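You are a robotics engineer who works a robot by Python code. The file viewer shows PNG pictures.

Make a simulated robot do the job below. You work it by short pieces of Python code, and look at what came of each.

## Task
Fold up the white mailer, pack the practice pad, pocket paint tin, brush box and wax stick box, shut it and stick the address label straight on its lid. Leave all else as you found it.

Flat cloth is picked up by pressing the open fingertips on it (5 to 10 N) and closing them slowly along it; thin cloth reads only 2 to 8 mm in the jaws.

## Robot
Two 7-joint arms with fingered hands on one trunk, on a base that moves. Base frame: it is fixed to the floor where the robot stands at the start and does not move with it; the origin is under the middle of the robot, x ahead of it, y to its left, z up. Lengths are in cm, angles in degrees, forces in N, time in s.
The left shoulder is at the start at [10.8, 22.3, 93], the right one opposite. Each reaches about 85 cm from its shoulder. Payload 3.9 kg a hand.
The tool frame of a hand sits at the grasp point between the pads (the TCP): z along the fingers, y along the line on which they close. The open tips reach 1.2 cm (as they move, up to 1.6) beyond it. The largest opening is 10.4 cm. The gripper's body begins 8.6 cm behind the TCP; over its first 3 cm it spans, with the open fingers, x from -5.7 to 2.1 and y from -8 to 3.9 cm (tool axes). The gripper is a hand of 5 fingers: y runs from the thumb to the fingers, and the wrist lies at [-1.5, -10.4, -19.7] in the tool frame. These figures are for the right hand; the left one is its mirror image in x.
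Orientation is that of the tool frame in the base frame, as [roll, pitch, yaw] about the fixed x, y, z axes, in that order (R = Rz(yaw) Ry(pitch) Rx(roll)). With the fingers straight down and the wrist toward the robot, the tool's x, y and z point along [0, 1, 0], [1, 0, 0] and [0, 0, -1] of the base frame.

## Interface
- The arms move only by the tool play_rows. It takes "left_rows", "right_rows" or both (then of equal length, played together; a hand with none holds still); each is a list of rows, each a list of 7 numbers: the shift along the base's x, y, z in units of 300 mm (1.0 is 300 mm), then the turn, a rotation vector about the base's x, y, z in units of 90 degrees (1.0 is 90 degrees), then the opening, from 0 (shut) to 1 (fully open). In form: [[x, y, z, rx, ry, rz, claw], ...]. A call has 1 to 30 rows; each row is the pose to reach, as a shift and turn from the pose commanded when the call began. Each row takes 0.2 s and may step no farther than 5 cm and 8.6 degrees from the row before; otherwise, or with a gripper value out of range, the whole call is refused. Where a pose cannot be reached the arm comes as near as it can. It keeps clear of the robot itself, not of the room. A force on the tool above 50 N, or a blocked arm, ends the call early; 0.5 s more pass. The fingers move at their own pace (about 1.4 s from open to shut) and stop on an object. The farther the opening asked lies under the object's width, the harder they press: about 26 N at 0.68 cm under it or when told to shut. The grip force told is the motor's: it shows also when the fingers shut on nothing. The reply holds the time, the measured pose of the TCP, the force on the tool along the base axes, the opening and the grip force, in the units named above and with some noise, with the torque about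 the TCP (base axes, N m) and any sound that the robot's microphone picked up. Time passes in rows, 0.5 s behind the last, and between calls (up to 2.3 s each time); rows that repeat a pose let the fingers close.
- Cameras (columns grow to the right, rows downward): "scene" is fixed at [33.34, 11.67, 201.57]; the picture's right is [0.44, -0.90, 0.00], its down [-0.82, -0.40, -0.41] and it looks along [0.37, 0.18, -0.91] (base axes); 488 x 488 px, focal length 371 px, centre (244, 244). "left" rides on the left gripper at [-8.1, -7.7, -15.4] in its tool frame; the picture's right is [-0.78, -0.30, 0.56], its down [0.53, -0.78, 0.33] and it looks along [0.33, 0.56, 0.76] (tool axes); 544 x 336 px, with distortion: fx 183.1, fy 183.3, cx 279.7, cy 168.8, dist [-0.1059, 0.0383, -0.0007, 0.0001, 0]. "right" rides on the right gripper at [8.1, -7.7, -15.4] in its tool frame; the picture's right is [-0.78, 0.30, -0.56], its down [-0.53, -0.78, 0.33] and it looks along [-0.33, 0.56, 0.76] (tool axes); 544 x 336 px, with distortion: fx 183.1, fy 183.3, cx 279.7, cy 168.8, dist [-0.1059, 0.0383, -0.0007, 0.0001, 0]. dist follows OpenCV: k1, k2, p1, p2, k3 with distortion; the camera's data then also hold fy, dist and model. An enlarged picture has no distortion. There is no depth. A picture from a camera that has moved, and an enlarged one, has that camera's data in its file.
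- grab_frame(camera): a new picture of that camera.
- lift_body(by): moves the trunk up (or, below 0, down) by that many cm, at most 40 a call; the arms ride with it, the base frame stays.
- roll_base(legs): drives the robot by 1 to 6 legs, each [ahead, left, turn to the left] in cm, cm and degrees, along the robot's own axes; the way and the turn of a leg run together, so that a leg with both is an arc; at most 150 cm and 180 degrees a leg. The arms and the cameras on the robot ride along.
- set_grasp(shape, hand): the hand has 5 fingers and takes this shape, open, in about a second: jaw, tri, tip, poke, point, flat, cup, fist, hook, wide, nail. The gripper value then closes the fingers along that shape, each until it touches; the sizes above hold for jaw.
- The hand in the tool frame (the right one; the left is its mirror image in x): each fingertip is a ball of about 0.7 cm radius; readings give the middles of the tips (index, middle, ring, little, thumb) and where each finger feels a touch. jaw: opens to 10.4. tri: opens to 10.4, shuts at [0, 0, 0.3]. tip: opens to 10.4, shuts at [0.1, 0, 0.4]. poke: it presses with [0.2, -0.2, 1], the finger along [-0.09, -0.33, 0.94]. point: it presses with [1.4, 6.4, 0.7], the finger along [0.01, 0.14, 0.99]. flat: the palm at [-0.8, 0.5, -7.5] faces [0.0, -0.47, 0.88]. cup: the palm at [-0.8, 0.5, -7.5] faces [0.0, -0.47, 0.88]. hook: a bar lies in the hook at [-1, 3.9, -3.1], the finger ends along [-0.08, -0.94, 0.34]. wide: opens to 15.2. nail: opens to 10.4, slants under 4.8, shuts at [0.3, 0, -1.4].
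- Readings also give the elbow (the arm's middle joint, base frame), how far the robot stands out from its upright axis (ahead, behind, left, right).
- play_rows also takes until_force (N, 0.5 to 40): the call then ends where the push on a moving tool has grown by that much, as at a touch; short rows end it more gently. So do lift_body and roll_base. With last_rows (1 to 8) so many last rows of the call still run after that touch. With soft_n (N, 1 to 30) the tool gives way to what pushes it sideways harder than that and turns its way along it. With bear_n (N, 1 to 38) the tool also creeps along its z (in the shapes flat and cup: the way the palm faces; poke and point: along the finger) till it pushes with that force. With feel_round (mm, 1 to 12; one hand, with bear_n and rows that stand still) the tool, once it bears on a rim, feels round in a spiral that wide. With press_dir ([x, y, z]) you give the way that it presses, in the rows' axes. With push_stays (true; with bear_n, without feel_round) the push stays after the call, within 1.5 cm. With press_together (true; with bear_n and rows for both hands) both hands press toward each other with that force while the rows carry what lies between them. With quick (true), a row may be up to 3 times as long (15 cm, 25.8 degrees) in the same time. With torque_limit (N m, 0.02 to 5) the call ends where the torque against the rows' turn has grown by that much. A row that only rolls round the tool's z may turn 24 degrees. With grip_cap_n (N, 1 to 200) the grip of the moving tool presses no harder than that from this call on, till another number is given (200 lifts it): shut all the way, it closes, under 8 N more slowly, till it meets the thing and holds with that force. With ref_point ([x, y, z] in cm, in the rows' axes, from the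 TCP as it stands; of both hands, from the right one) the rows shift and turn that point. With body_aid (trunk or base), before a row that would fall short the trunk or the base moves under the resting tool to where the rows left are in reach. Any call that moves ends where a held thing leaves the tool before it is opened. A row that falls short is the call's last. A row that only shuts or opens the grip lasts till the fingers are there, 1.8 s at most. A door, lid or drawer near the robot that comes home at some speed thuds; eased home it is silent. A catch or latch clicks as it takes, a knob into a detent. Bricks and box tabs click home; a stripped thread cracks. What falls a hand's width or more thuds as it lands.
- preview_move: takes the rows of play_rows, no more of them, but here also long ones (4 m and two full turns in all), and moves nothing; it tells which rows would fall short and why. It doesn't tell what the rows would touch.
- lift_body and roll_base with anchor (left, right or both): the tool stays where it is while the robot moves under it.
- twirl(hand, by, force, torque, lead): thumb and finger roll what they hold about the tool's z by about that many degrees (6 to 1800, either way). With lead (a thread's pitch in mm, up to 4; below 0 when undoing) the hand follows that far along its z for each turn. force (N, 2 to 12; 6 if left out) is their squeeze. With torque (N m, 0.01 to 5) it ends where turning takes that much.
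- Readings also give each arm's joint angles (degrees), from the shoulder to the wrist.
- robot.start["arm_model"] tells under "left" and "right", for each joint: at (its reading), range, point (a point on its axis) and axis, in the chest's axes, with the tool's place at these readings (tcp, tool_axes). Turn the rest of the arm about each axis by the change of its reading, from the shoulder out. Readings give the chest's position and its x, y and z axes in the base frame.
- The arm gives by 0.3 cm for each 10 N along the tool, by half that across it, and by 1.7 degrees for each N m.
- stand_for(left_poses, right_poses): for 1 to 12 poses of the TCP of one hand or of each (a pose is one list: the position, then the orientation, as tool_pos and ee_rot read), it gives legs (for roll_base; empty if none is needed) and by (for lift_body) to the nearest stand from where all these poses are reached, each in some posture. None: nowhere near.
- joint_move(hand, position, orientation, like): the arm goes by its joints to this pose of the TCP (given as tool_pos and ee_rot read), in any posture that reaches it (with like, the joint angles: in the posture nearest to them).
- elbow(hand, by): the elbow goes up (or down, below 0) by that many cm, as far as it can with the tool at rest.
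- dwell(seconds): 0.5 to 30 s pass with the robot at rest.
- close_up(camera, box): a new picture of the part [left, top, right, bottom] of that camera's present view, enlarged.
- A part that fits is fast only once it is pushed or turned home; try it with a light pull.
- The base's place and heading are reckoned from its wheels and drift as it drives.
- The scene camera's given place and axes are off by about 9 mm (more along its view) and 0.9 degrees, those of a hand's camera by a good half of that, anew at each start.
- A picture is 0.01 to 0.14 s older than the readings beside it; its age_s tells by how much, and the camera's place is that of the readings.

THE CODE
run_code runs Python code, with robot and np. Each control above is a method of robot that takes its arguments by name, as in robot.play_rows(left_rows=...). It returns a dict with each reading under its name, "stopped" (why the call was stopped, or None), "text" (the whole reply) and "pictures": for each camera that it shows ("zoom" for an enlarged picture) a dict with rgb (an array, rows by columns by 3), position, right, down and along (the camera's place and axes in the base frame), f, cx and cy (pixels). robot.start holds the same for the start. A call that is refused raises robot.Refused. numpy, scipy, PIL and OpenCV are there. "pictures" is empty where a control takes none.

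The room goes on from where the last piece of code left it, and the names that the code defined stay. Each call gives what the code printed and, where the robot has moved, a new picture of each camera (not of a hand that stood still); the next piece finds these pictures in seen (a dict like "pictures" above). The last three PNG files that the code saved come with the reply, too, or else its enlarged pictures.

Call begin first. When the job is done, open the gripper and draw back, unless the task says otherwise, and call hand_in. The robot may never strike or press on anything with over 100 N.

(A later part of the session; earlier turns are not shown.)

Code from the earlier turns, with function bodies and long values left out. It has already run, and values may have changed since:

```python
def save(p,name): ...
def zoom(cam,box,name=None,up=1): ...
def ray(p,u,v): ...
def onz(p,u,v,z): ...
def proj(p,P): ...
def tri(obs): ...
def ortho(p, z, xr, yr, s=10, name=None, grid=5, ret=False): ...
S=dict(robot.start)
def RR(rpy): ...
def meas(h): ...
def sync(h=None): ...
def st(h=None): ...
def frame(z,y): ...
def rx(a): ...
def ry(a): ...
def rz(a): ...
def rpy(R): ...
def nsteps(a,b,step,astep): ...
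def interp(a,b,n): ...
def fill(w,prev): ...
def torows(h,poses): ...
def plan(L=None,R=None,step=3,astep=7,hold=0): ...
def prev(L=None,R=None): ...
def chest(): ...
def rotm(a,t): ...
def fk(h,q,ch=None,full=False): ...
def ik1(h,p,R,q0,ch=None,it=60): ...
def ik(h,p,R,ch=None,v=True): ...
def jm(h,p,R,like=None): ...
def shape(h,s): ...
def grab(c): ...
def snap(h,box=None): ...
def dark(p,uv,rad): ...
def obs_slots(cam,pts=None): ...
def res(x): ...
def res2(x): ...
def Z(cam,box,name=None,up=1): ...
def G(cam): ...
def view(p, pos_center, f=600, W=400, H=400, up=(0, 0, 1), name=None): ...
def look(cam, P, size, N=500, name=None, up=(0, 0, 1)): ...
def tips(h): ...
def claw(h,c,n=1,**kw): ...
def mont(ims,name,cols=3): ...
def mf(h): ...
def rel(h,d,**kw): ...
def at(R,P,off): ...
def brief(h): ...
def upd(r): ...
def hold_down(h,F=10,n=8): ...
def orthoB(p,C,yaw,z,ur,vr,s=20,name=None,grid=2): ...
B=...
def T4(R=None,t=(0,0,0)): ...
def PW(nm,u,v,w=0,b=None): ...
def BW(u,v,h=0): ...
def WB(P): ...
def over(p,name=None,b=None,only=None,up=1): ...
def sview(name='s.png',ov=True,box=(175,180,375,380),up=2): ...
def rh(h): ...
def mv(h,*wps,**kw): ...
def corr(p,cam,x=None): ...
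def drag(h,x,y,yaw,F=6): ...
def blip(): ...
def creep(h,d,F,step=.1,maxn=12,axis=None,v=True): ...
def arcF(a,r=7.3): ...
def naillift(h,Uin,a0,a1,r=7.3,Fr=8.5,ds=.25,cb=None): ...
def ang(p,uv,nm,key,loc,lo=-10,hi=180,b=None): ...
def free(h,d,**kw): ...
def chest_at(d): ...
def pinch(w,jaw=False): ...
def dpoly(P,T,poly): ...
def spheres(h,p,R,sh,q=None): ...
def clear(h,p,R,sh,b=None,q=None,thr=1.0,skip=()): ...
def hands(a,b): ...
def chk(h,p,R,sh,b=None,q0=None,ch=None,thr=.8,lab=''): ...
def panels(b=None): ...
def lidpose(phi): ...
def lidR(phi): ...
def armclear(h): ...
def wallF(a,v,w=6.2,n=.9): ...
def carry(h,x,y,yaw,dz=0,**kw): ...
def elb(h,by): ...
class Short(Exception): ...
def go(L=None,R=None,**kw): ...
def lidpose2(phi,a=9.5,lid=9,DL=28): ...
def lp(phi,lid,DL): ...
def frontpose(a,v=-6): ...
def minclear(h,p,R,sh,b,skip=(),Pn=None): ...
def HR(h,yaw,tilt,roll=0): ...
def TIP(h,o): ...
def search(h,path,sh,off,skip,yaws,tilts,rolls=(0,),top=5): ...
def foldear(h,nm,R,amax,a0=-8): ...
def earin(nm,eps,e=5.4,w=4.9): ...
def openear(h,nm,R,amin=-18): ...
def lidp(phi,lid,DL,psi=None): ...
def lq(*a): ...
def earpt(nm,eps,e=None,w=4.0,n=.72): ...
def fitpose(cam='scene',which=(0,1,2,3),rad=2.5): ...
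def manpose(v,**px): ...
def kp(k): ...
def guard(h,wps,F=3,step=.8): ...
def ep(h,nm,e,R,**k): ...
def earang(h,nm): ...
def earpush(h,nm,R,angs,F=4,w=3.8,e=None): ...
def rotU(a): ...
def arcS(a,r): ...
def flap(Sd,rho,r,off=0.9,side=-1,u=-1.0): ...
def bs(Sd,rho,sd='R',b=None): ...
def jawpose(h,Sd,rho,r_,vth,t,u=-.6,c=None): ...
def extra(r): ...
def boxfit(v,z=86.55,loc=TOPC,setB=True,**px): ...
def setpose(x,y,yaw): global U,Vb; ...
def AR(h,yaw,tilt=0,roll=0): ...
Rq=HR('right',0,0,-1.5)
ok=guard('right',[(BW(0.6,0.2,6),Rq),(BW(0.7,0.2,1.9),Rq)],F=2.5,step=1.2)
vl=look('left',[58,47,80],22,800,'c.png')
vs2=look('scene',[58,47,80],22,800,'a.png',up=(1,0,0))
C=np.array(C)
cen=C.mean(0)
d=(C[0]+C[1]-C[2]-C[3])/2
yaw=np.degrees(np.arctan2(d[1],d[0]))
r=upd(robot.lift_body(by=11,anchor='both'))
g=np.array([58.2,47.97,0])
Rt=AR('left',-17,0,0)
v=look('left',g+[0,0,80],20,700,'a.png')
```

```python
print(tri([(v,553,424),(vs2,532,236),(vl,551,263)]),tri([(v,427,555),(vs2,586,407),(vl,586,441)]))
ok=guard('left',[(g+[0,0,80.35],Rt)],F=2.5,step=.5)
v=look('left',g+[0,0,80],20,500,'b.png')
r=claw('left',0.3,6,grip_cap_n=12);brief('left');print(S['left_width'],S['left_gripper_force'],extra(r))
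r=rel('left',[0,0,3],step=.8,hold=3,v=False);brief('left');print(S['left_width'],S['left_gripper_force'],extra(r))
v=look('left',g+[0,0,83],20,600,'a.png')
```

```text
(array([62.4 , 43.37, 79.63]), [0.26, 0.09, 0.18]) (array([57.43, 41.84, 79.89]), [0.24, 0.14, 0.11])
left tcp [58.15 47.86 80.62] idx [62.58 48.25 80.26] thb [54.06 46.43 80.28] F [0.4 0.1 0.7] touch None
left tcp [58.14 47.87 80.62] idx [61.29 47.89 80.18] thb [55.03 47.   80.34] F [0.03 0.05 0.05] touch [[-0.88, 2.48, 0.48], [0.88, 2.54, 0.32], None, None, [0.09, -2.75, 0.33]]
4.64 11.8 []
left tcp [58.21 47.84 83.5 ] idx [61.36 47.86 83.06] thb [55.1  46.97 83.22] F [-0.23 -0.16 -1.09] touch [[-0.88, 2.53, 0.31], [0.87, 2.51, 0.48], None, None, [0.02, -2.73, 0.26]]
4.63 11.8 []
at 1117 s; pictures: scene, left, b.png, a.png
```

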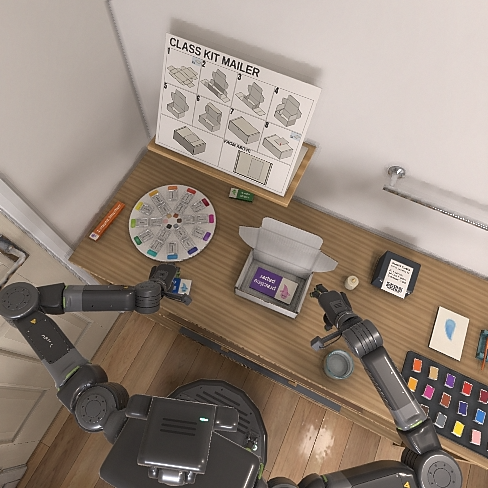

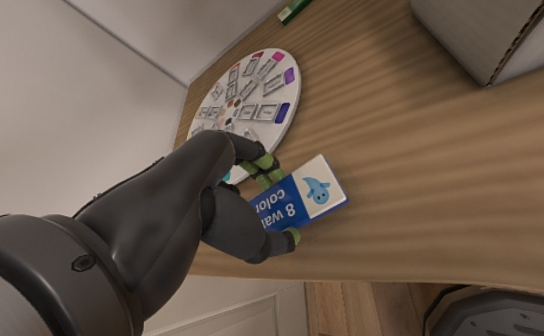

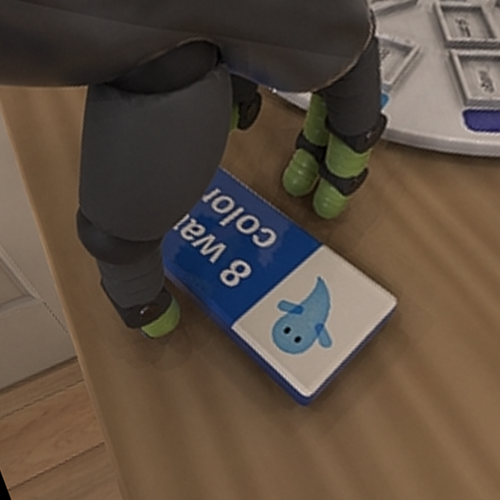

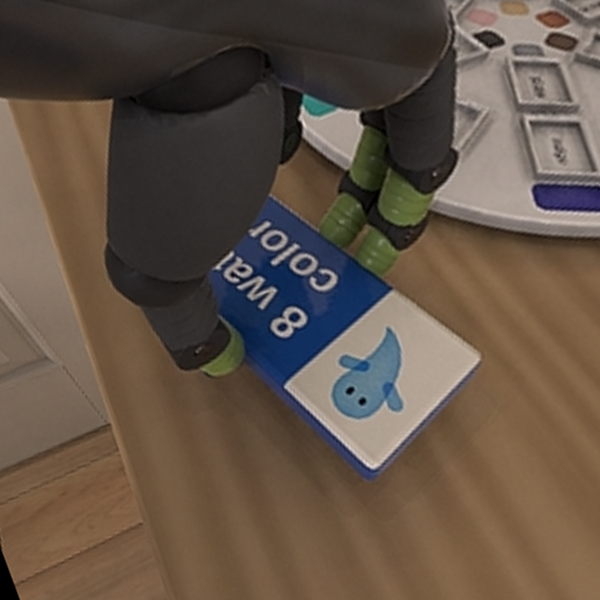

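```python
mv('right',(np.array([66,-16,100.]),AR('right',45,10)),v=False)
mv('left',(g+[0,0,91.5],Rt),step=2,v=False)
Rq=HR('left',0,0)
mv('left',(np.array([66,32,92.]),AR('left',-9,0)),(BW(-.3,0,12),Rq),step=2.5,hold=1,v=False);brief('left')
v=look('left',BW(0,0,5),28,600,'a.png')
ok=guard('left',[(BW(-.4,0,3.3),Rq)],F=2.5,step=1.2)
if ok:
    f=creep('left',[0,0,-1],0.8,step=.2,maxn=8)
    rel('left',[0,0,.1],v=False)
v=look('left',BW(0,0,2),24,600,'b.png')
```

```text
left tcp [72.56 18.35 91.58] idx [75.61 17.56 91.15] thb [69.3  18.18 91.31] F [-0.3  0.6 -1.6] touch [[-0.9, 2.52, 0.45], [0.83, 2.55, 0.33], None, None, [-0.11, -2.65, 0.38]]
left tcp [72.52 18.29 82.73] idx [75.57 17.5  82.29] thb [69.31 18.2  82.43] F [ 0.9  0.2 -1.7] touch [[-0.92, 2.52, 0.43], [0.88, 2.51, 0.39], None, None, [0.03, -2.7, 0.3]]
left tcp [72.45 18.26 81.85] idx [75.5  17.47 81.41] thb [69.24 18.17 81.54] F [-0.05  0.45  1.12] touch [[-0.85, 2.6, 0.44], [0.89, 2.5, 0.41], None, None, [0.01, -2.71, 0.31]]
at 1133 s; pictures: scene, right, left, a.png, b.png
```

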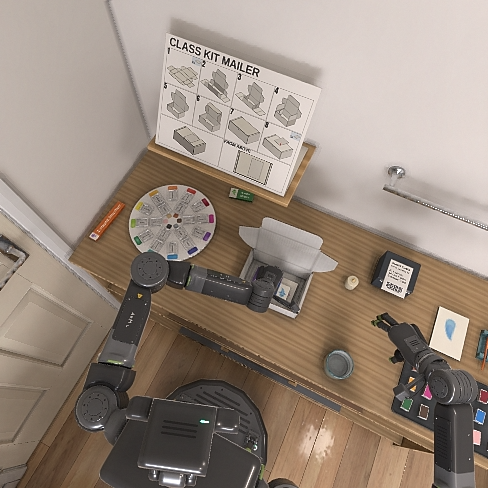

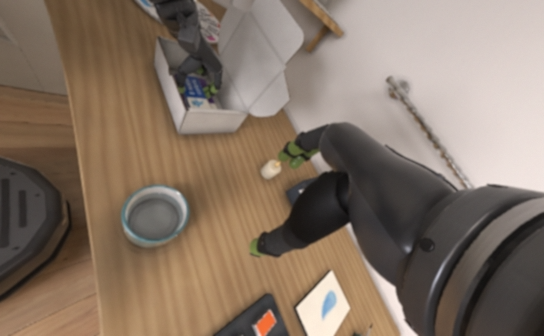

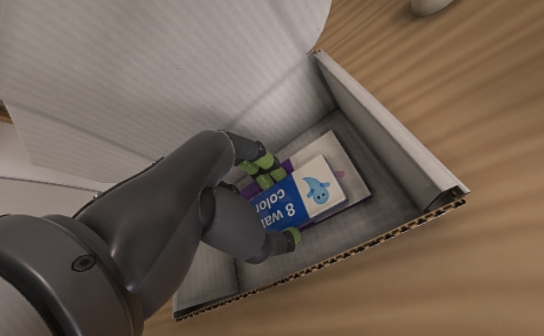

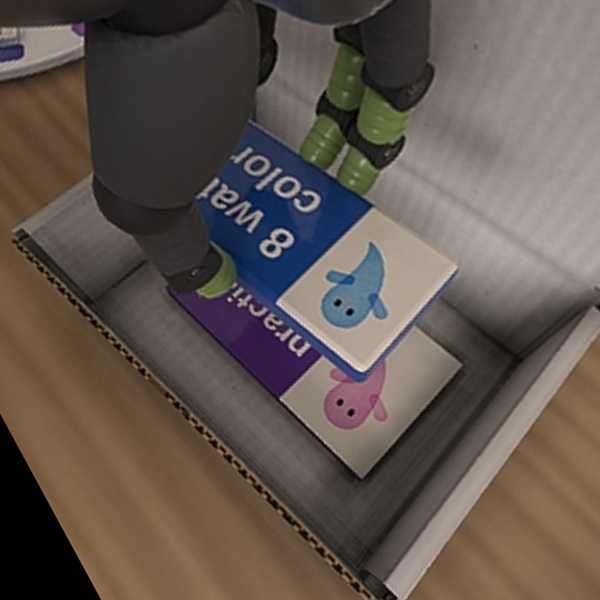

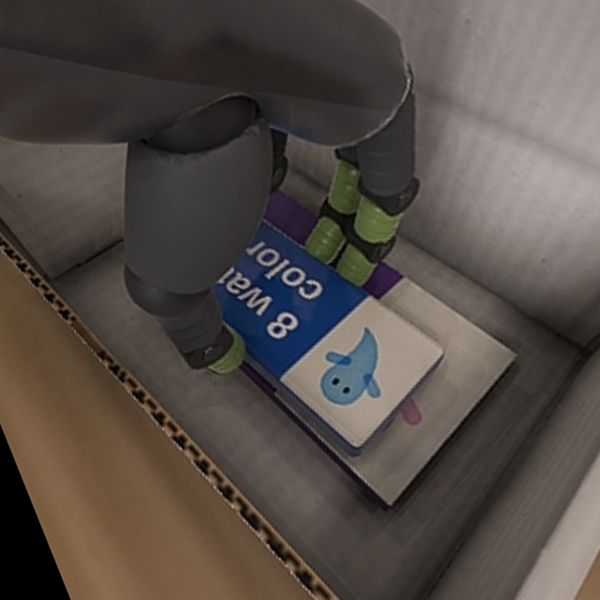

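```python
r=claw('left',0.57,3);brief('left');print(extra(r))
rel('left',[0,0,12],step=1.5,v=False)
mv('left',(np.array([66,40,97.]),AR('left',0,0)),(np.array([66,60,97.]),AR('left',-40,0)),v=False);st('left');print(S['left_elbow'])
vs=look('scene',[70,80,80],34,800,'a.png',up=(1,0,0))
vl=look('left',[70,83,80],34,800,'b.png')
look('scene',BW(0,0,4),30,600,'c.png',up=(1,0,0));
```

```text
left tcp [72.49 18.26 81.82] idx [76.12 17.42 81.41] thb [68.69 18.08 81.46] F [-0.01  0.01  0.64] touch None
[]
left p [66.12, 60.21, 97.53] r [179.9, -0.2, 130.0] F [-0.2, 0.1, 0.4] w 5.95 g 0.0 j [113, 72, -94, 108, 62, -89, 73]
[32.03, 70.44, 112.02]
at 1141 s; pictures: scene, left, a.png, b.png, c.png
```

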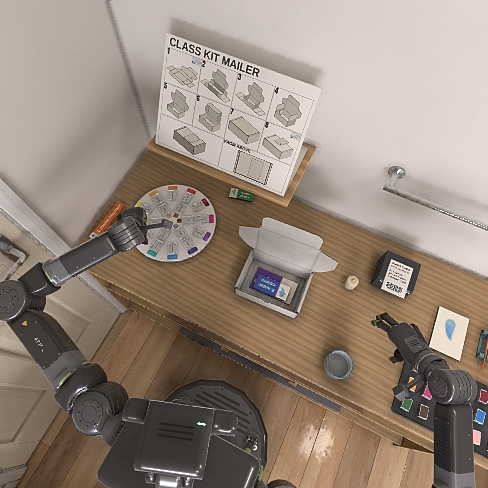

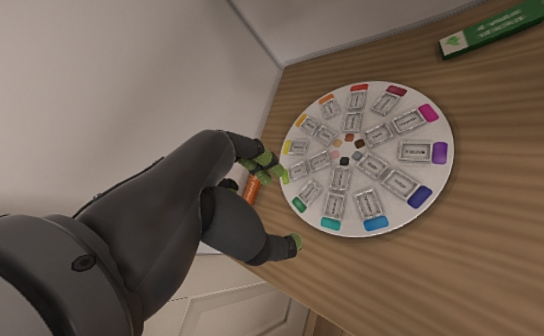

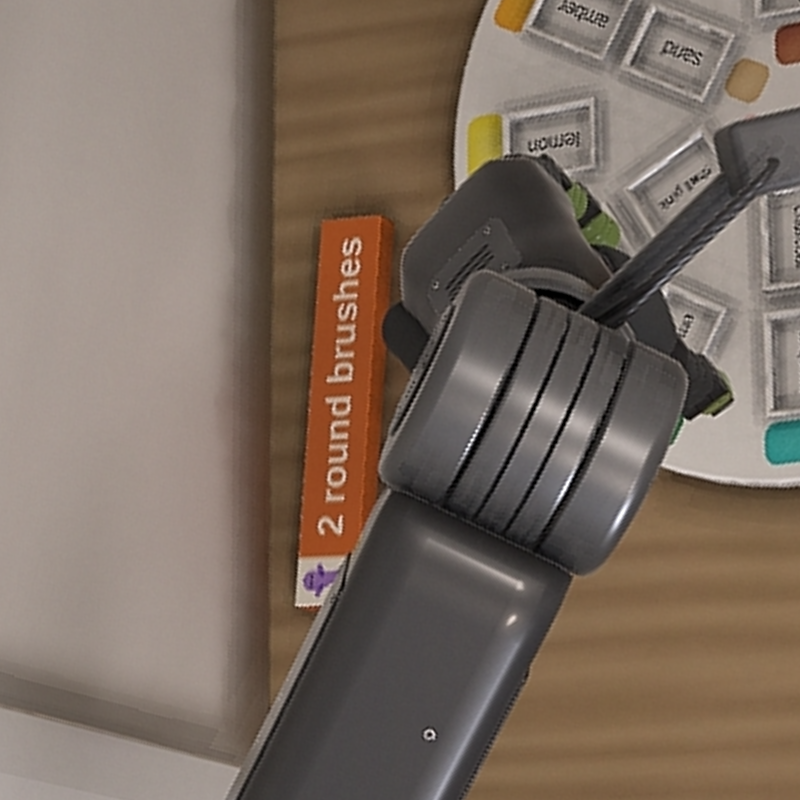

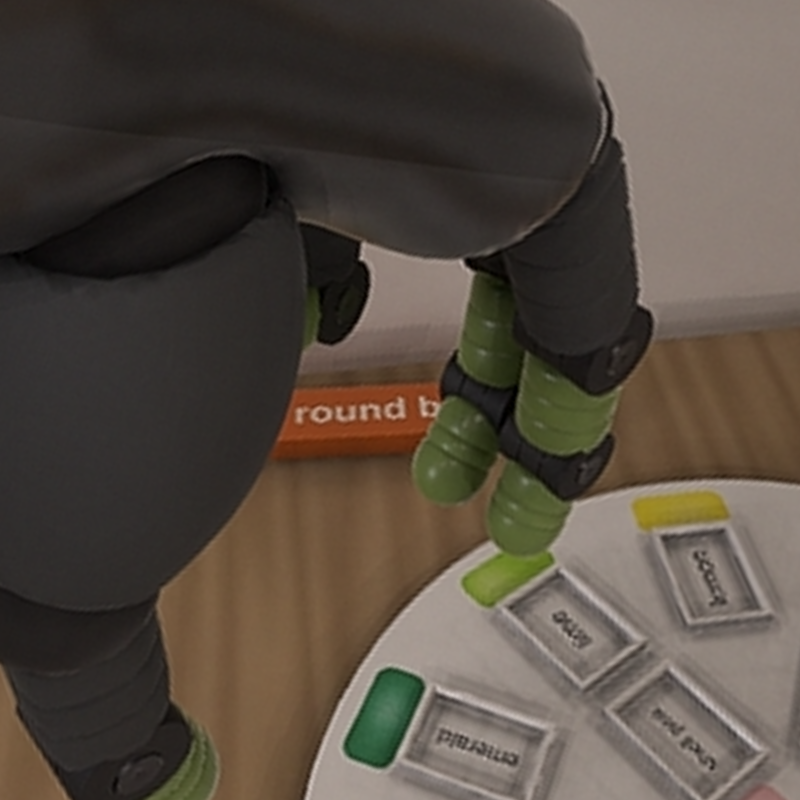

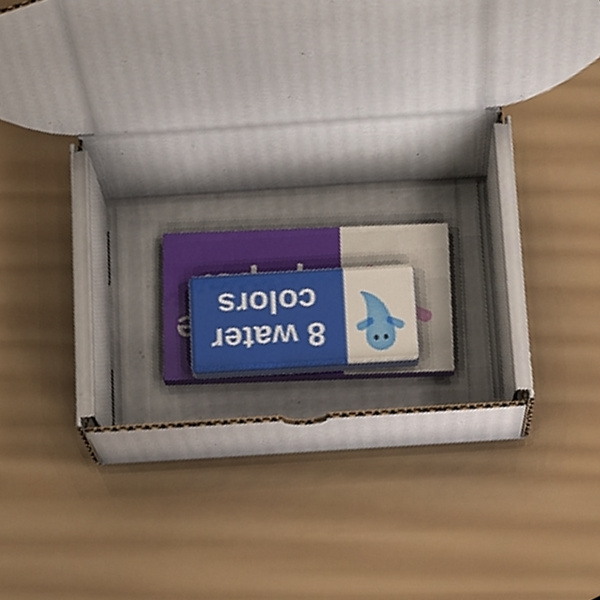

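```python
for k in ((322,217),(380,215),(294,607),(391,222)): print(onz(vs,*k,80.6).round(2))
print(onz(vs,272,400,79.03),onz(vs,272,100,79.03),onz(vs,268,700,79.03))
Rb_=AR('left',-91,0,0)
for p in ([70,84,80.3],[70,84,90],[66,76,92]): chk('left',np.array(p,float),Rb_,pinch(5))
mv('left',(np.array([66,76,92.]),Rb_),hold=2,v=False);st('left');print(S['left_elbow'])
vl=look('left',[70,84,80],28,800,'b.png')
vs=look('scene',[70,83,80],28,800,'a.png',up=(1,0,0))
```

```text
[78.54 83.56 80.6 ]
[78.18 80.65 80.6 ]
[61.41 84.82 80.6 ]
[77.78 80.11 80.6 ]
[71.11 86.99 79.03] [85.04 87.14 79.03] [57.84 87.04 79.03]
 left [70.  84.  80.3] [ 86  56 -91  45  55 -75  89] err 0.0 m 40 [(0.2, 'T', 'table'), (0.3, 'I', 'table')]
 left [70. 84. 90.] [ 98  58 -92  49  55 -85  83] err 0.0 m 30 []
 left [66. 76. 92.] [ 107   67 -100   78   58  -97   99] err 0.0 m 18 []
left p [65.82, 76.18, 92.05] r [-180.0, -0.3, -178.9] F [-0.4, -0.9, -0.8] w 5.95 g 0.0 j [103, 68, -96, 79, 56, -99, 99]
[34.59, 69.52, 110.99]
at 1143 s; pictures: scene, left, b.png, a.png
```

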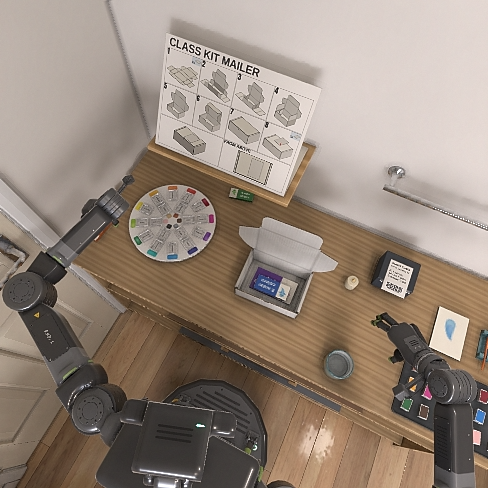

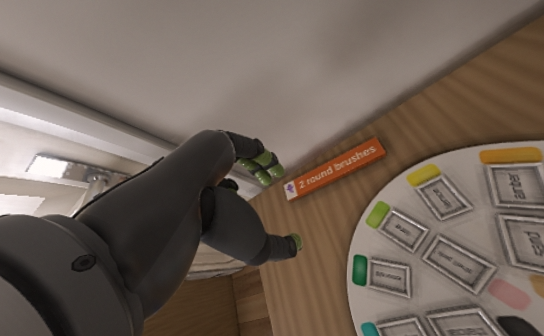

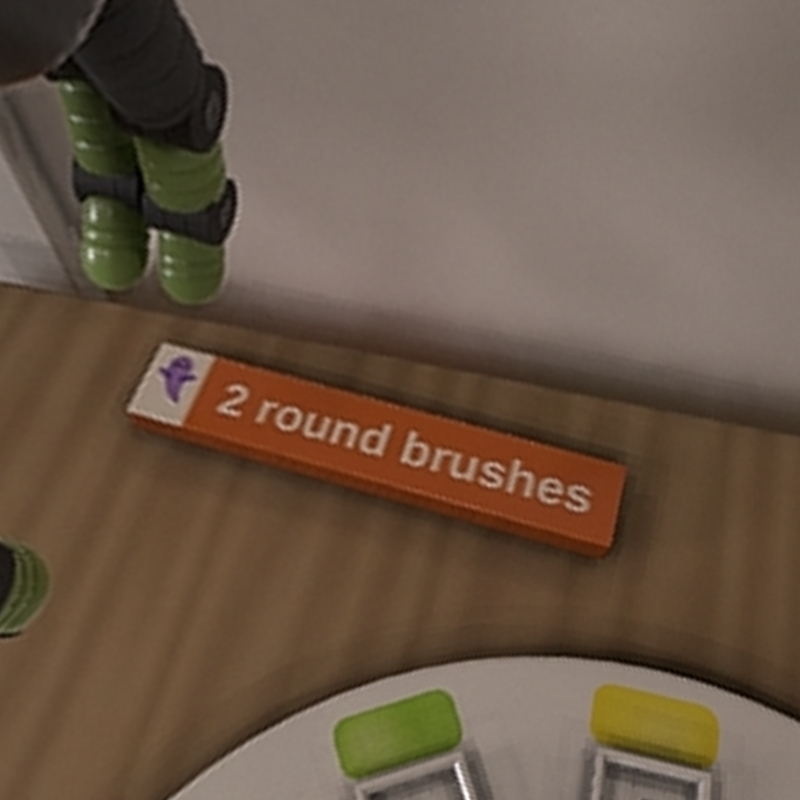

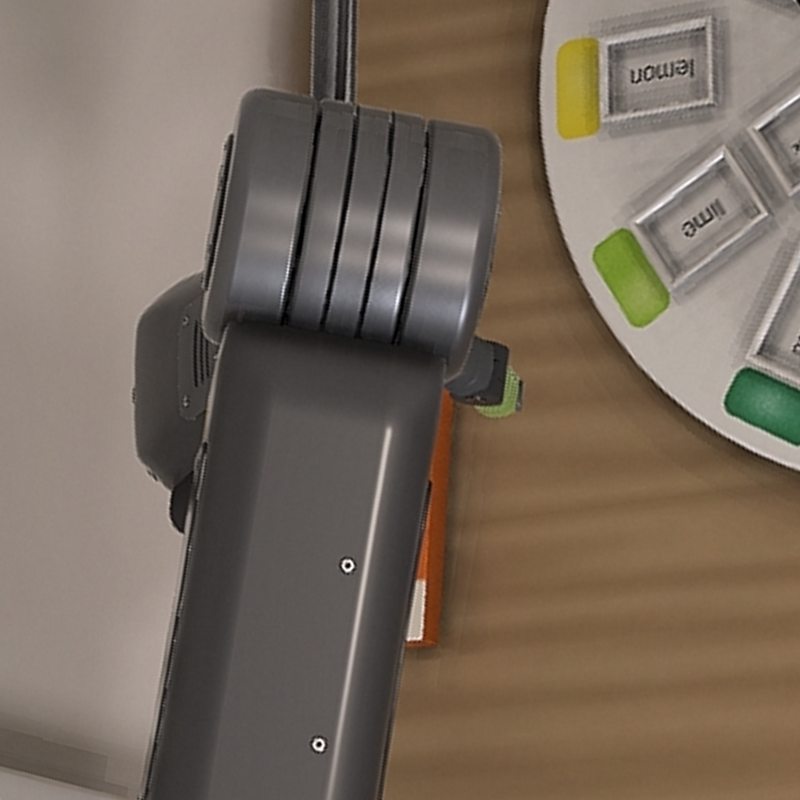

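```python
for z in (80.2,80.5):
    C=np.array([onz(vl,*k,z) for k in ((162,343),(627,465),(609,546),(127,412))]);print(C.round(2))
print(onz(vl,603,559,79.03),onz(vl,133,424,79.03), tri([(vl,127,412),(vs,424,639)]),tri([(vl,133,424),(vs,438,645)]))
print(onz(vl,400,357,79.03),onz(vl,750,428,79.03))
mv('left',(np.array([68,70,93.]),AR('left',-50,0)),hold=2,v=False)
a1=look('left',[110,89,88],40,700,'a.png')
a2=look('scene',[110,89,95],50,700,'b.png',up=(0,0,1))
```

```text
[[61.12 84.24 80.2 ]
 [77.96 83.18 80.2 ]
 [77.7  80.19 80.2 ]
 [60.97 81.27 80.2 ]]
[[61.26 84.07 80.5 ]
 [77.91 83.02 80.5 ]
 [77.65 80.07 80.5 ]
 [61.12 81.14 80.5 ]]
[77.74 80.19 79.03] [60.82 81.41 79.03] (array([61.2 , 81.24, 80.88]), [0.26, 0.26]) (array([61.15, 81.25, 79.96]), [0.24, 0.24])
[69.45 86.35 79.03] [82.27 86.27 79.03]
at 1145 s; pictures: scene, left, a.png, b.png
```

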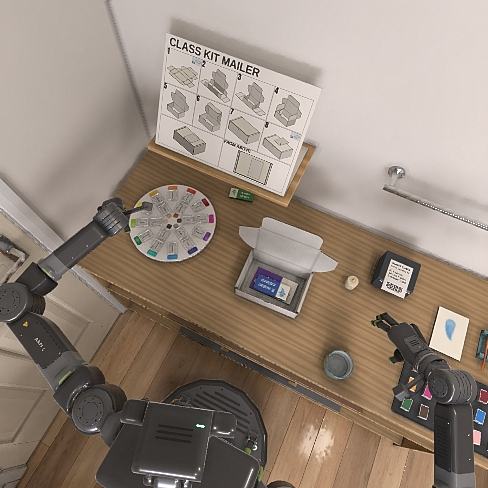

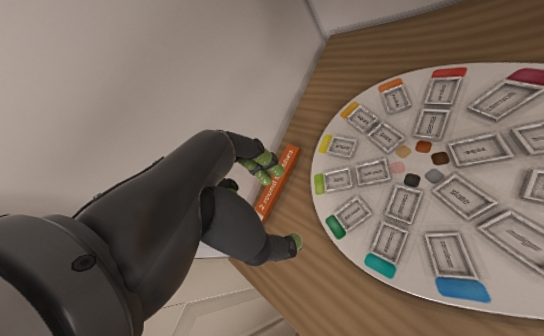

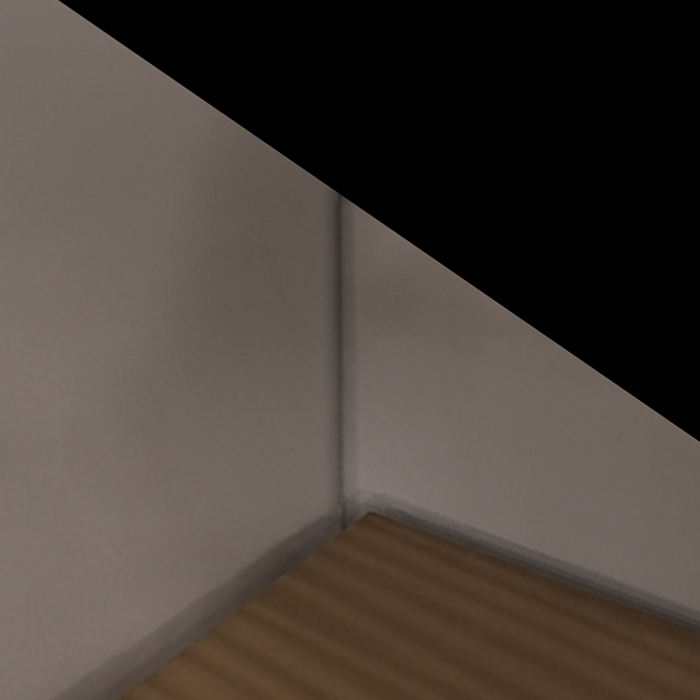

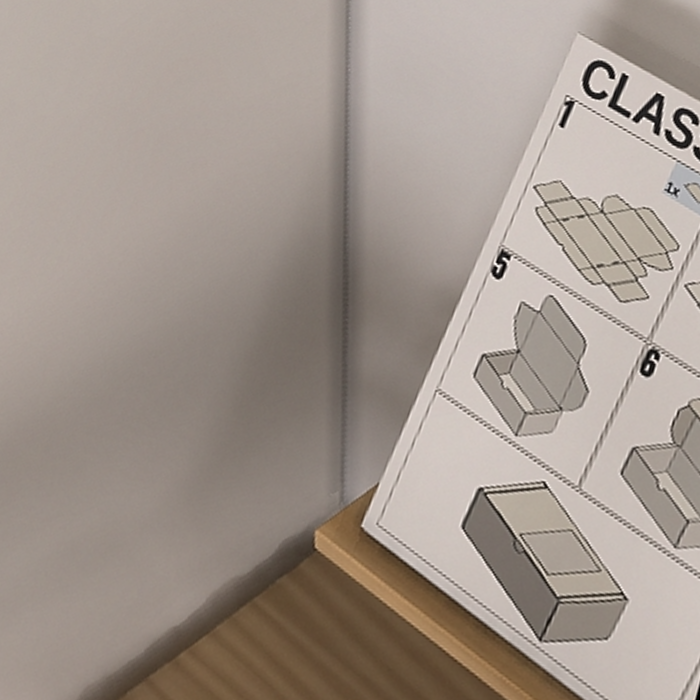

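```python
g=np.array([69.45,82.2,0]);Rb_=AR('left',-86.4,0,0)
mv('left',(np.array([68.5,78,90.]),Rb_,0.47),v=False)
ok=guard('left',[(g+[0,0,86],Rb_),(g+[0,0,82.0],Rb_)],F=3,step=1.2)
v=look('left',g+[0,0,80],22,800,'a.png');st('left')
```

```text
left tcp [69.11 82.27 82.09] idx [70.28 85.36 81.72] thb [68.93 79.01 81.75] F [ 0.   0.7 -0.1] touch None
left p [69.11, 82.27, 82.09] r [179.8, -0.3, 176.3] F [0.0, 0.7, -0.1] w 4.83 g 0.2 j [92, 62, -98, 58, 56, -76, 91]
at 1151 s; pictures: scene, left, a.png
```

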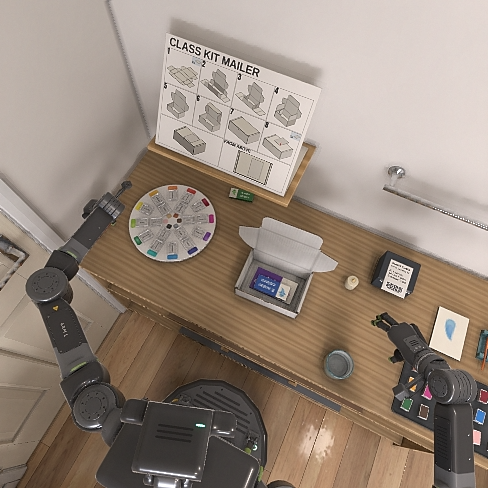

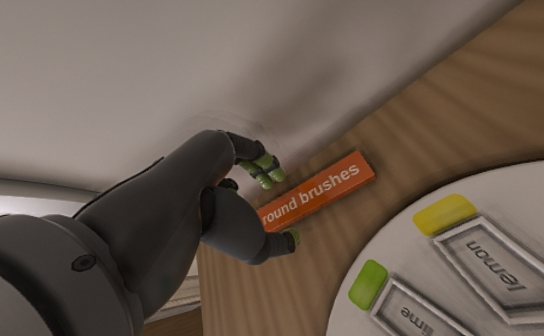

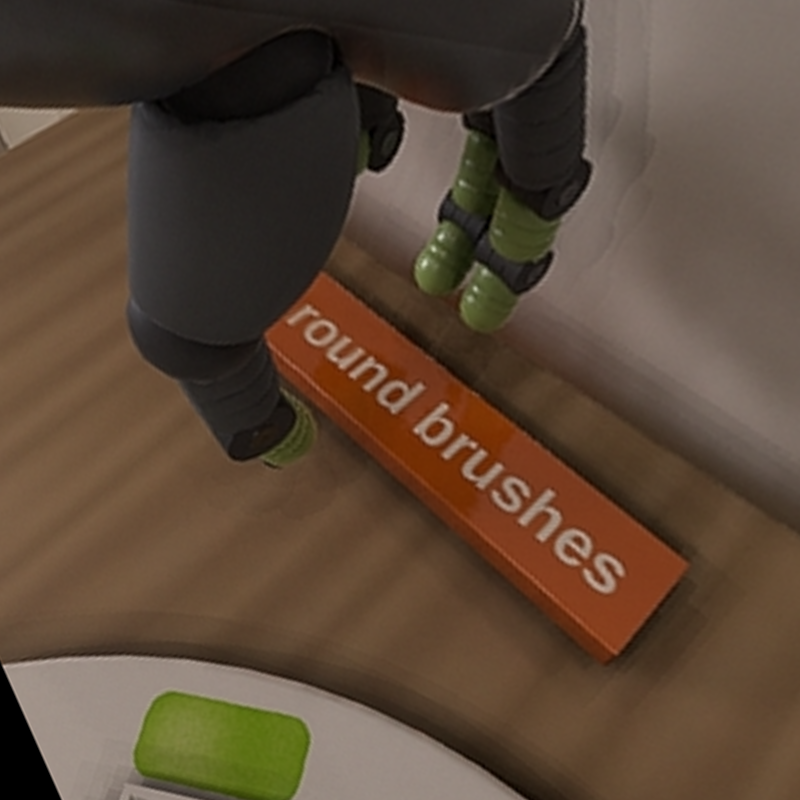

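```python
print(tri([(v,689,566),(vl,627,465)]),tri([(v,617,653),(vl,609,546)]),tri([(v,606,664),(vl,603,559)]))
ok=guard('left',[(g+[0.2,0,80.25],Rb_)],F=2.5,step=.5)
r=claw('left',0.1,6,grip_cap_n=10);brief('left');print(S['left_width'],S['left_gripper_force'],extra(r))
r=rel('left',[0,-0.5,4],step=.8,hold=3,v=False);brief('left');print(S['left_width'],S['left_gripper_force'],extra(r))
v=look('left',g+[0,0,84],24,600,'a.png')
```

```text
(array([77.48, 81.62, 83.08]), [0.01, 0.01]) (array([77.53, 79.96, 80.92]), [0.09, 0.09]) (array([77.59, 80.05, 79.57]), [0.1, 0.1])
left tcp [69.38 82.29 80.16] idx [70.55 85.38 79.79] thb [69.2  79.03 79.82] F [ 0.3 -0.4  0.1] touch None
left tcp [69.36 82.29 80.18] idx [70.38 84.18 79.77] thb [69.16 80.12 79.97] F [-0.01  0.19 -0.1 ] touch [[-0.82, 1.4, 0.44], [0.78, 1.46, 0.43], None, None, [-0.03, -1.62, 0.32]]
2.62 10.1 []
left tcp [69.52 81.69 84.41] idx [70.54 83.58 84.  ] thb [69.32 79.52 84.2 ] F [ 0.11 -0.29 -0.53] touch [[-0.88, 1.44, 0.37], [0.86, 1.4, 0.38], None, None, [-0.05, -1.59, 0.31]]
2.62 10.3 []
at 1156 s; pictures: scene, left, a.png
```

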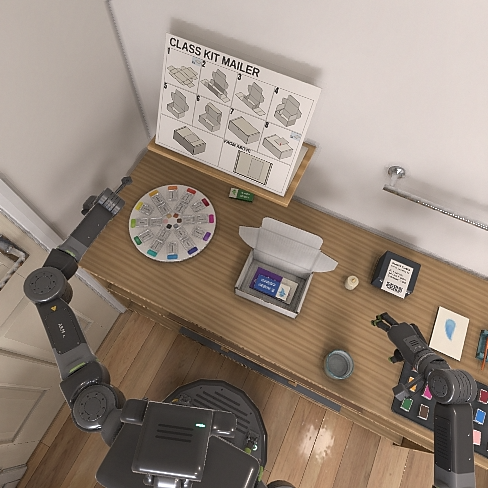

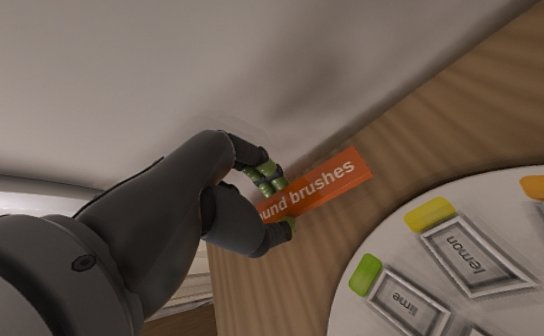

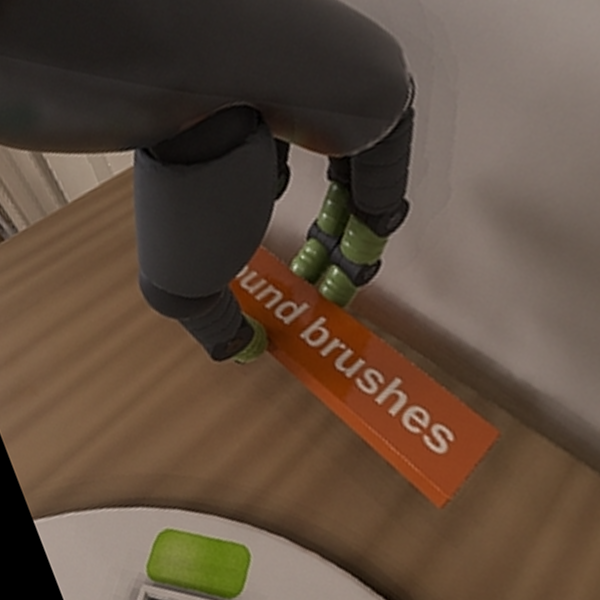

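```python
mv('left',(np.array([68.5,76,91.]),Rb_),(np.array([67,58,93.]),AR('left',-45,0)),(np.array([68,38,93.]),AR('left',-10,0)),(BW(-.45,0,12),HR('left',0,0)),step=2.5,astep=6,hold=2,v=False);brief('left')
vl=look('left',BW(0,0,6),30,700,'a.png')
vs=look('scene',BW(0,0,8),30,700,'b.png',up=(1,0,0))
vr=look('right',BW(0,0,8),30,700,'c.png')
```

```text
left tcp [72.24 18.22 91.52] idx [74.23 17.4  91.12] thb [70.15 18.05 91.19] F [ 0.07 -0.11 -0.27] touch [[-0.85, 1.35, 0.42], [0.91, 1.41, 0.38], None, None, [-0.1, -1.64, 0.32]]
at 1164 s; pictures: scene, left, a.png, b.png, c.png
```

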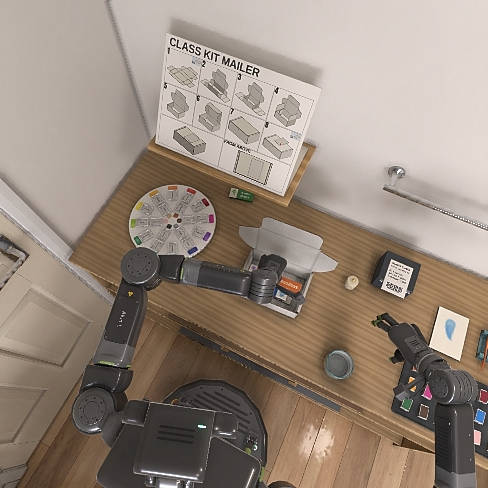

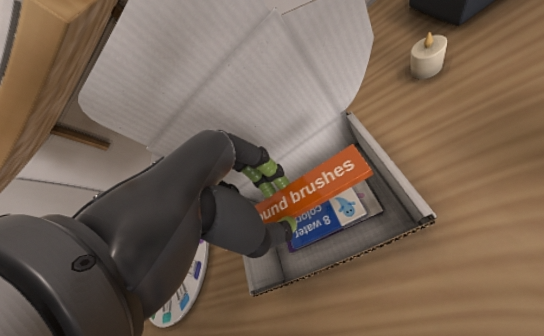

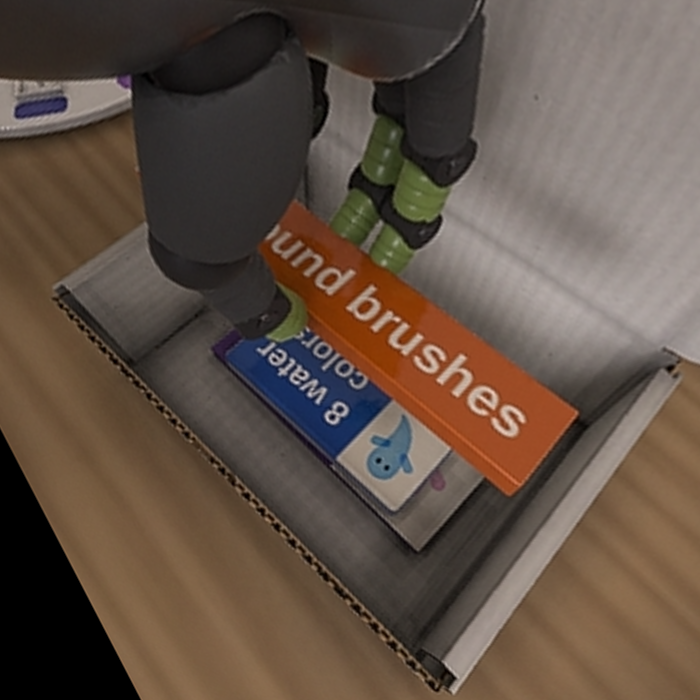

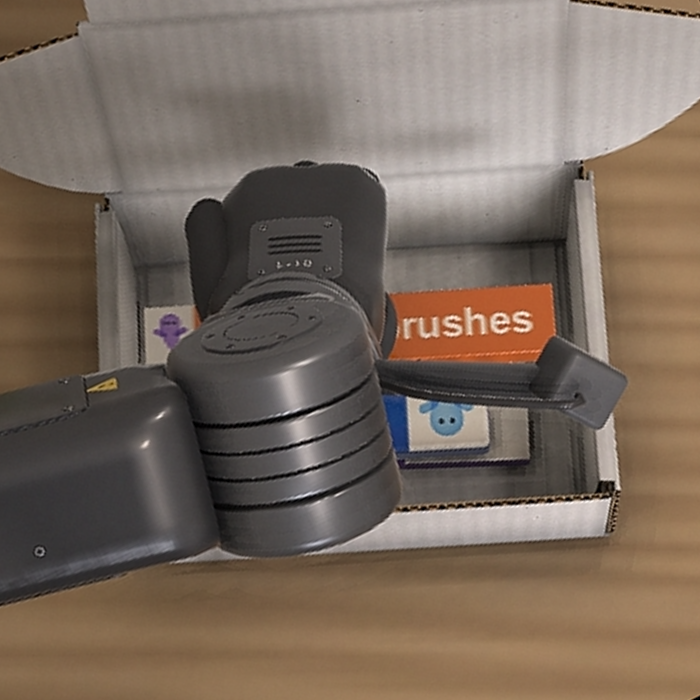

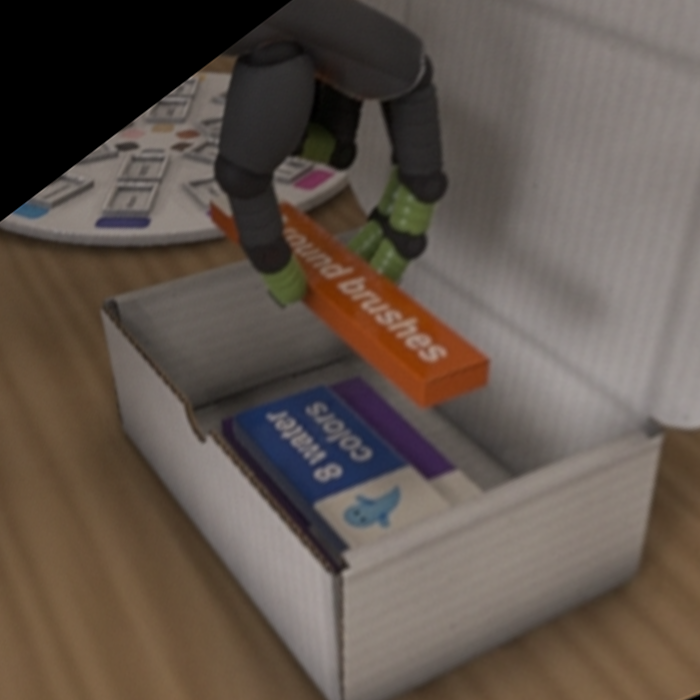

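```python
zt=91.52-1.15+1.3
eL=onz(vs,143,308,zt);eR=onz(vs,551,284,zt);print(WB(eL),WB(eR),WB(tri([(vs,551,284),(vl,579,414),(vr,489,358)])[0]),tri([(vs,551,284),(vl,579,414),(vr,489,358)]))
old=dict(B);boxfit(vs,setB=False,LB=(116,210),RB=(574,179),RF=(599,482))
dv=-(WB(eL)[1]+WB(eR)[1])/2;print(dv)
dv=float(np.clip(dv,-.6,.6));Rq=HR('left',0,0)
ok=guard('left',[(BW(-.25,dv,9),Rq),(BW(-.25,dv,4.5),Rq)],F=2,step=1.0)
if ok:
    f=creep('left',[0,0,-1],0.8,step=.2,maxn=10)
    rel('left',[0,0,.08],v=False)
v=look('left',BW(0,0,3),24,700,'a.png')
```

```text
[ 0.83  8.35 12.37] [ 0.9  -8.62 12.37] [ 0.82 -8.47 12.07] (array([74.15,  9.79, 91.37]), [0.23, 0.14, 0.1])
[73.61 18.14  2.83] [-0.04 -0.14 -0.05  0.06  0.1   0.08]
0.1349709281614757
left tcp [72.56 18.41 84.14] idx [74.55 17.59 83.74] thb [70.37 18.35 83.83] F [ 0.6 -0.6 -0.1] touch [[-0.89, 1.35, 0.4], [0.89, 1.43, 0.42], None, None, [-0.04, -1.63, 0.26]]
left tcp [72.57 18.46 82.89] idx [74.4  17.59 82.49] thb [70.38 18.39 82.57] F [0.46 0.1  2.62] touch [[-0.91, 1.37, 0.39], [0.85, 1.36, 0.33], None, None, [0.0, -1.64, 0.35]]
at 1172 s; pictures: scene, left, a.png
```

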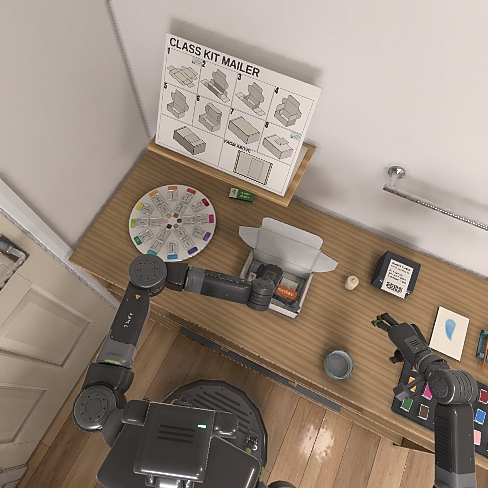

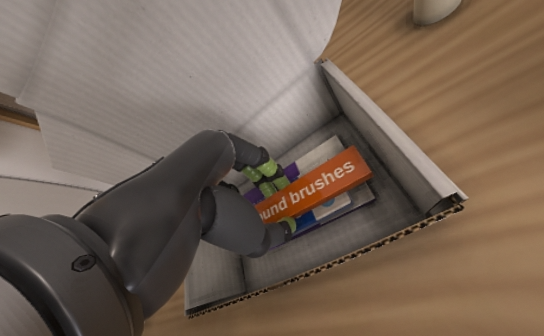

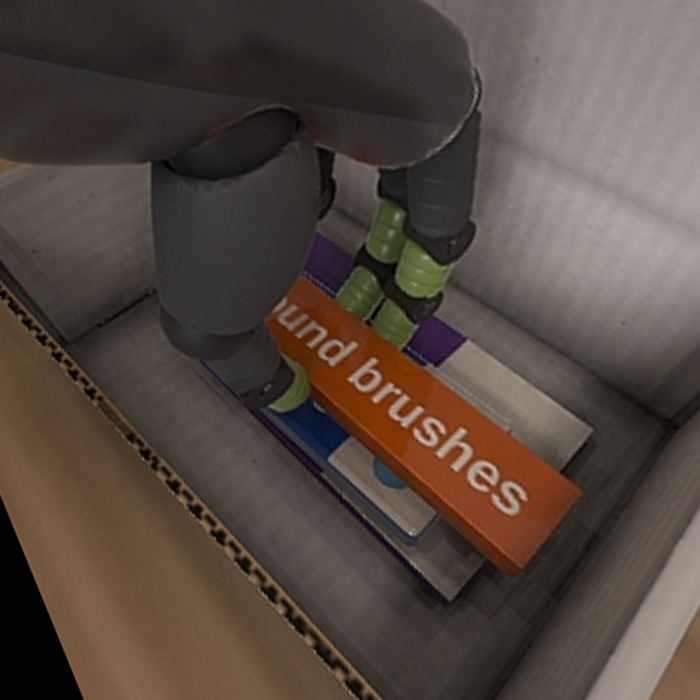

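```python
r=claw('left',0.38,3);print(extra(r))
rel('left',[0,0,11],step=1.5,v=False)
mv('left',(np.array([70,42,95.]),AR('left',0,10)),(np.array([80,46,90.]),AR('left',0,20)),hold=2,v=False);st('left');print(S['left_elbow'])
vl=look('left',[101,44,80],20,800,'a.png')
vs=look('scene',[101,44,80],20,800,'b.png',up=(1,0,0))
vb=look('scene',BW(0,0,3),30,900,'c.png',up=(1,0,0))
```

```text
[]
left p [79.65, 46.0, 90.37] r [159.8, -0.3, 90.2] F [-0.3, -0.3, -0.1] w 3.98 g 0.1 j [94, 58, -94, 100, 37, -48, 66]
[39.29, 66.62, 108.75]
at 1179 s; pictures: scene, left, a.png, b.png, c.png
```

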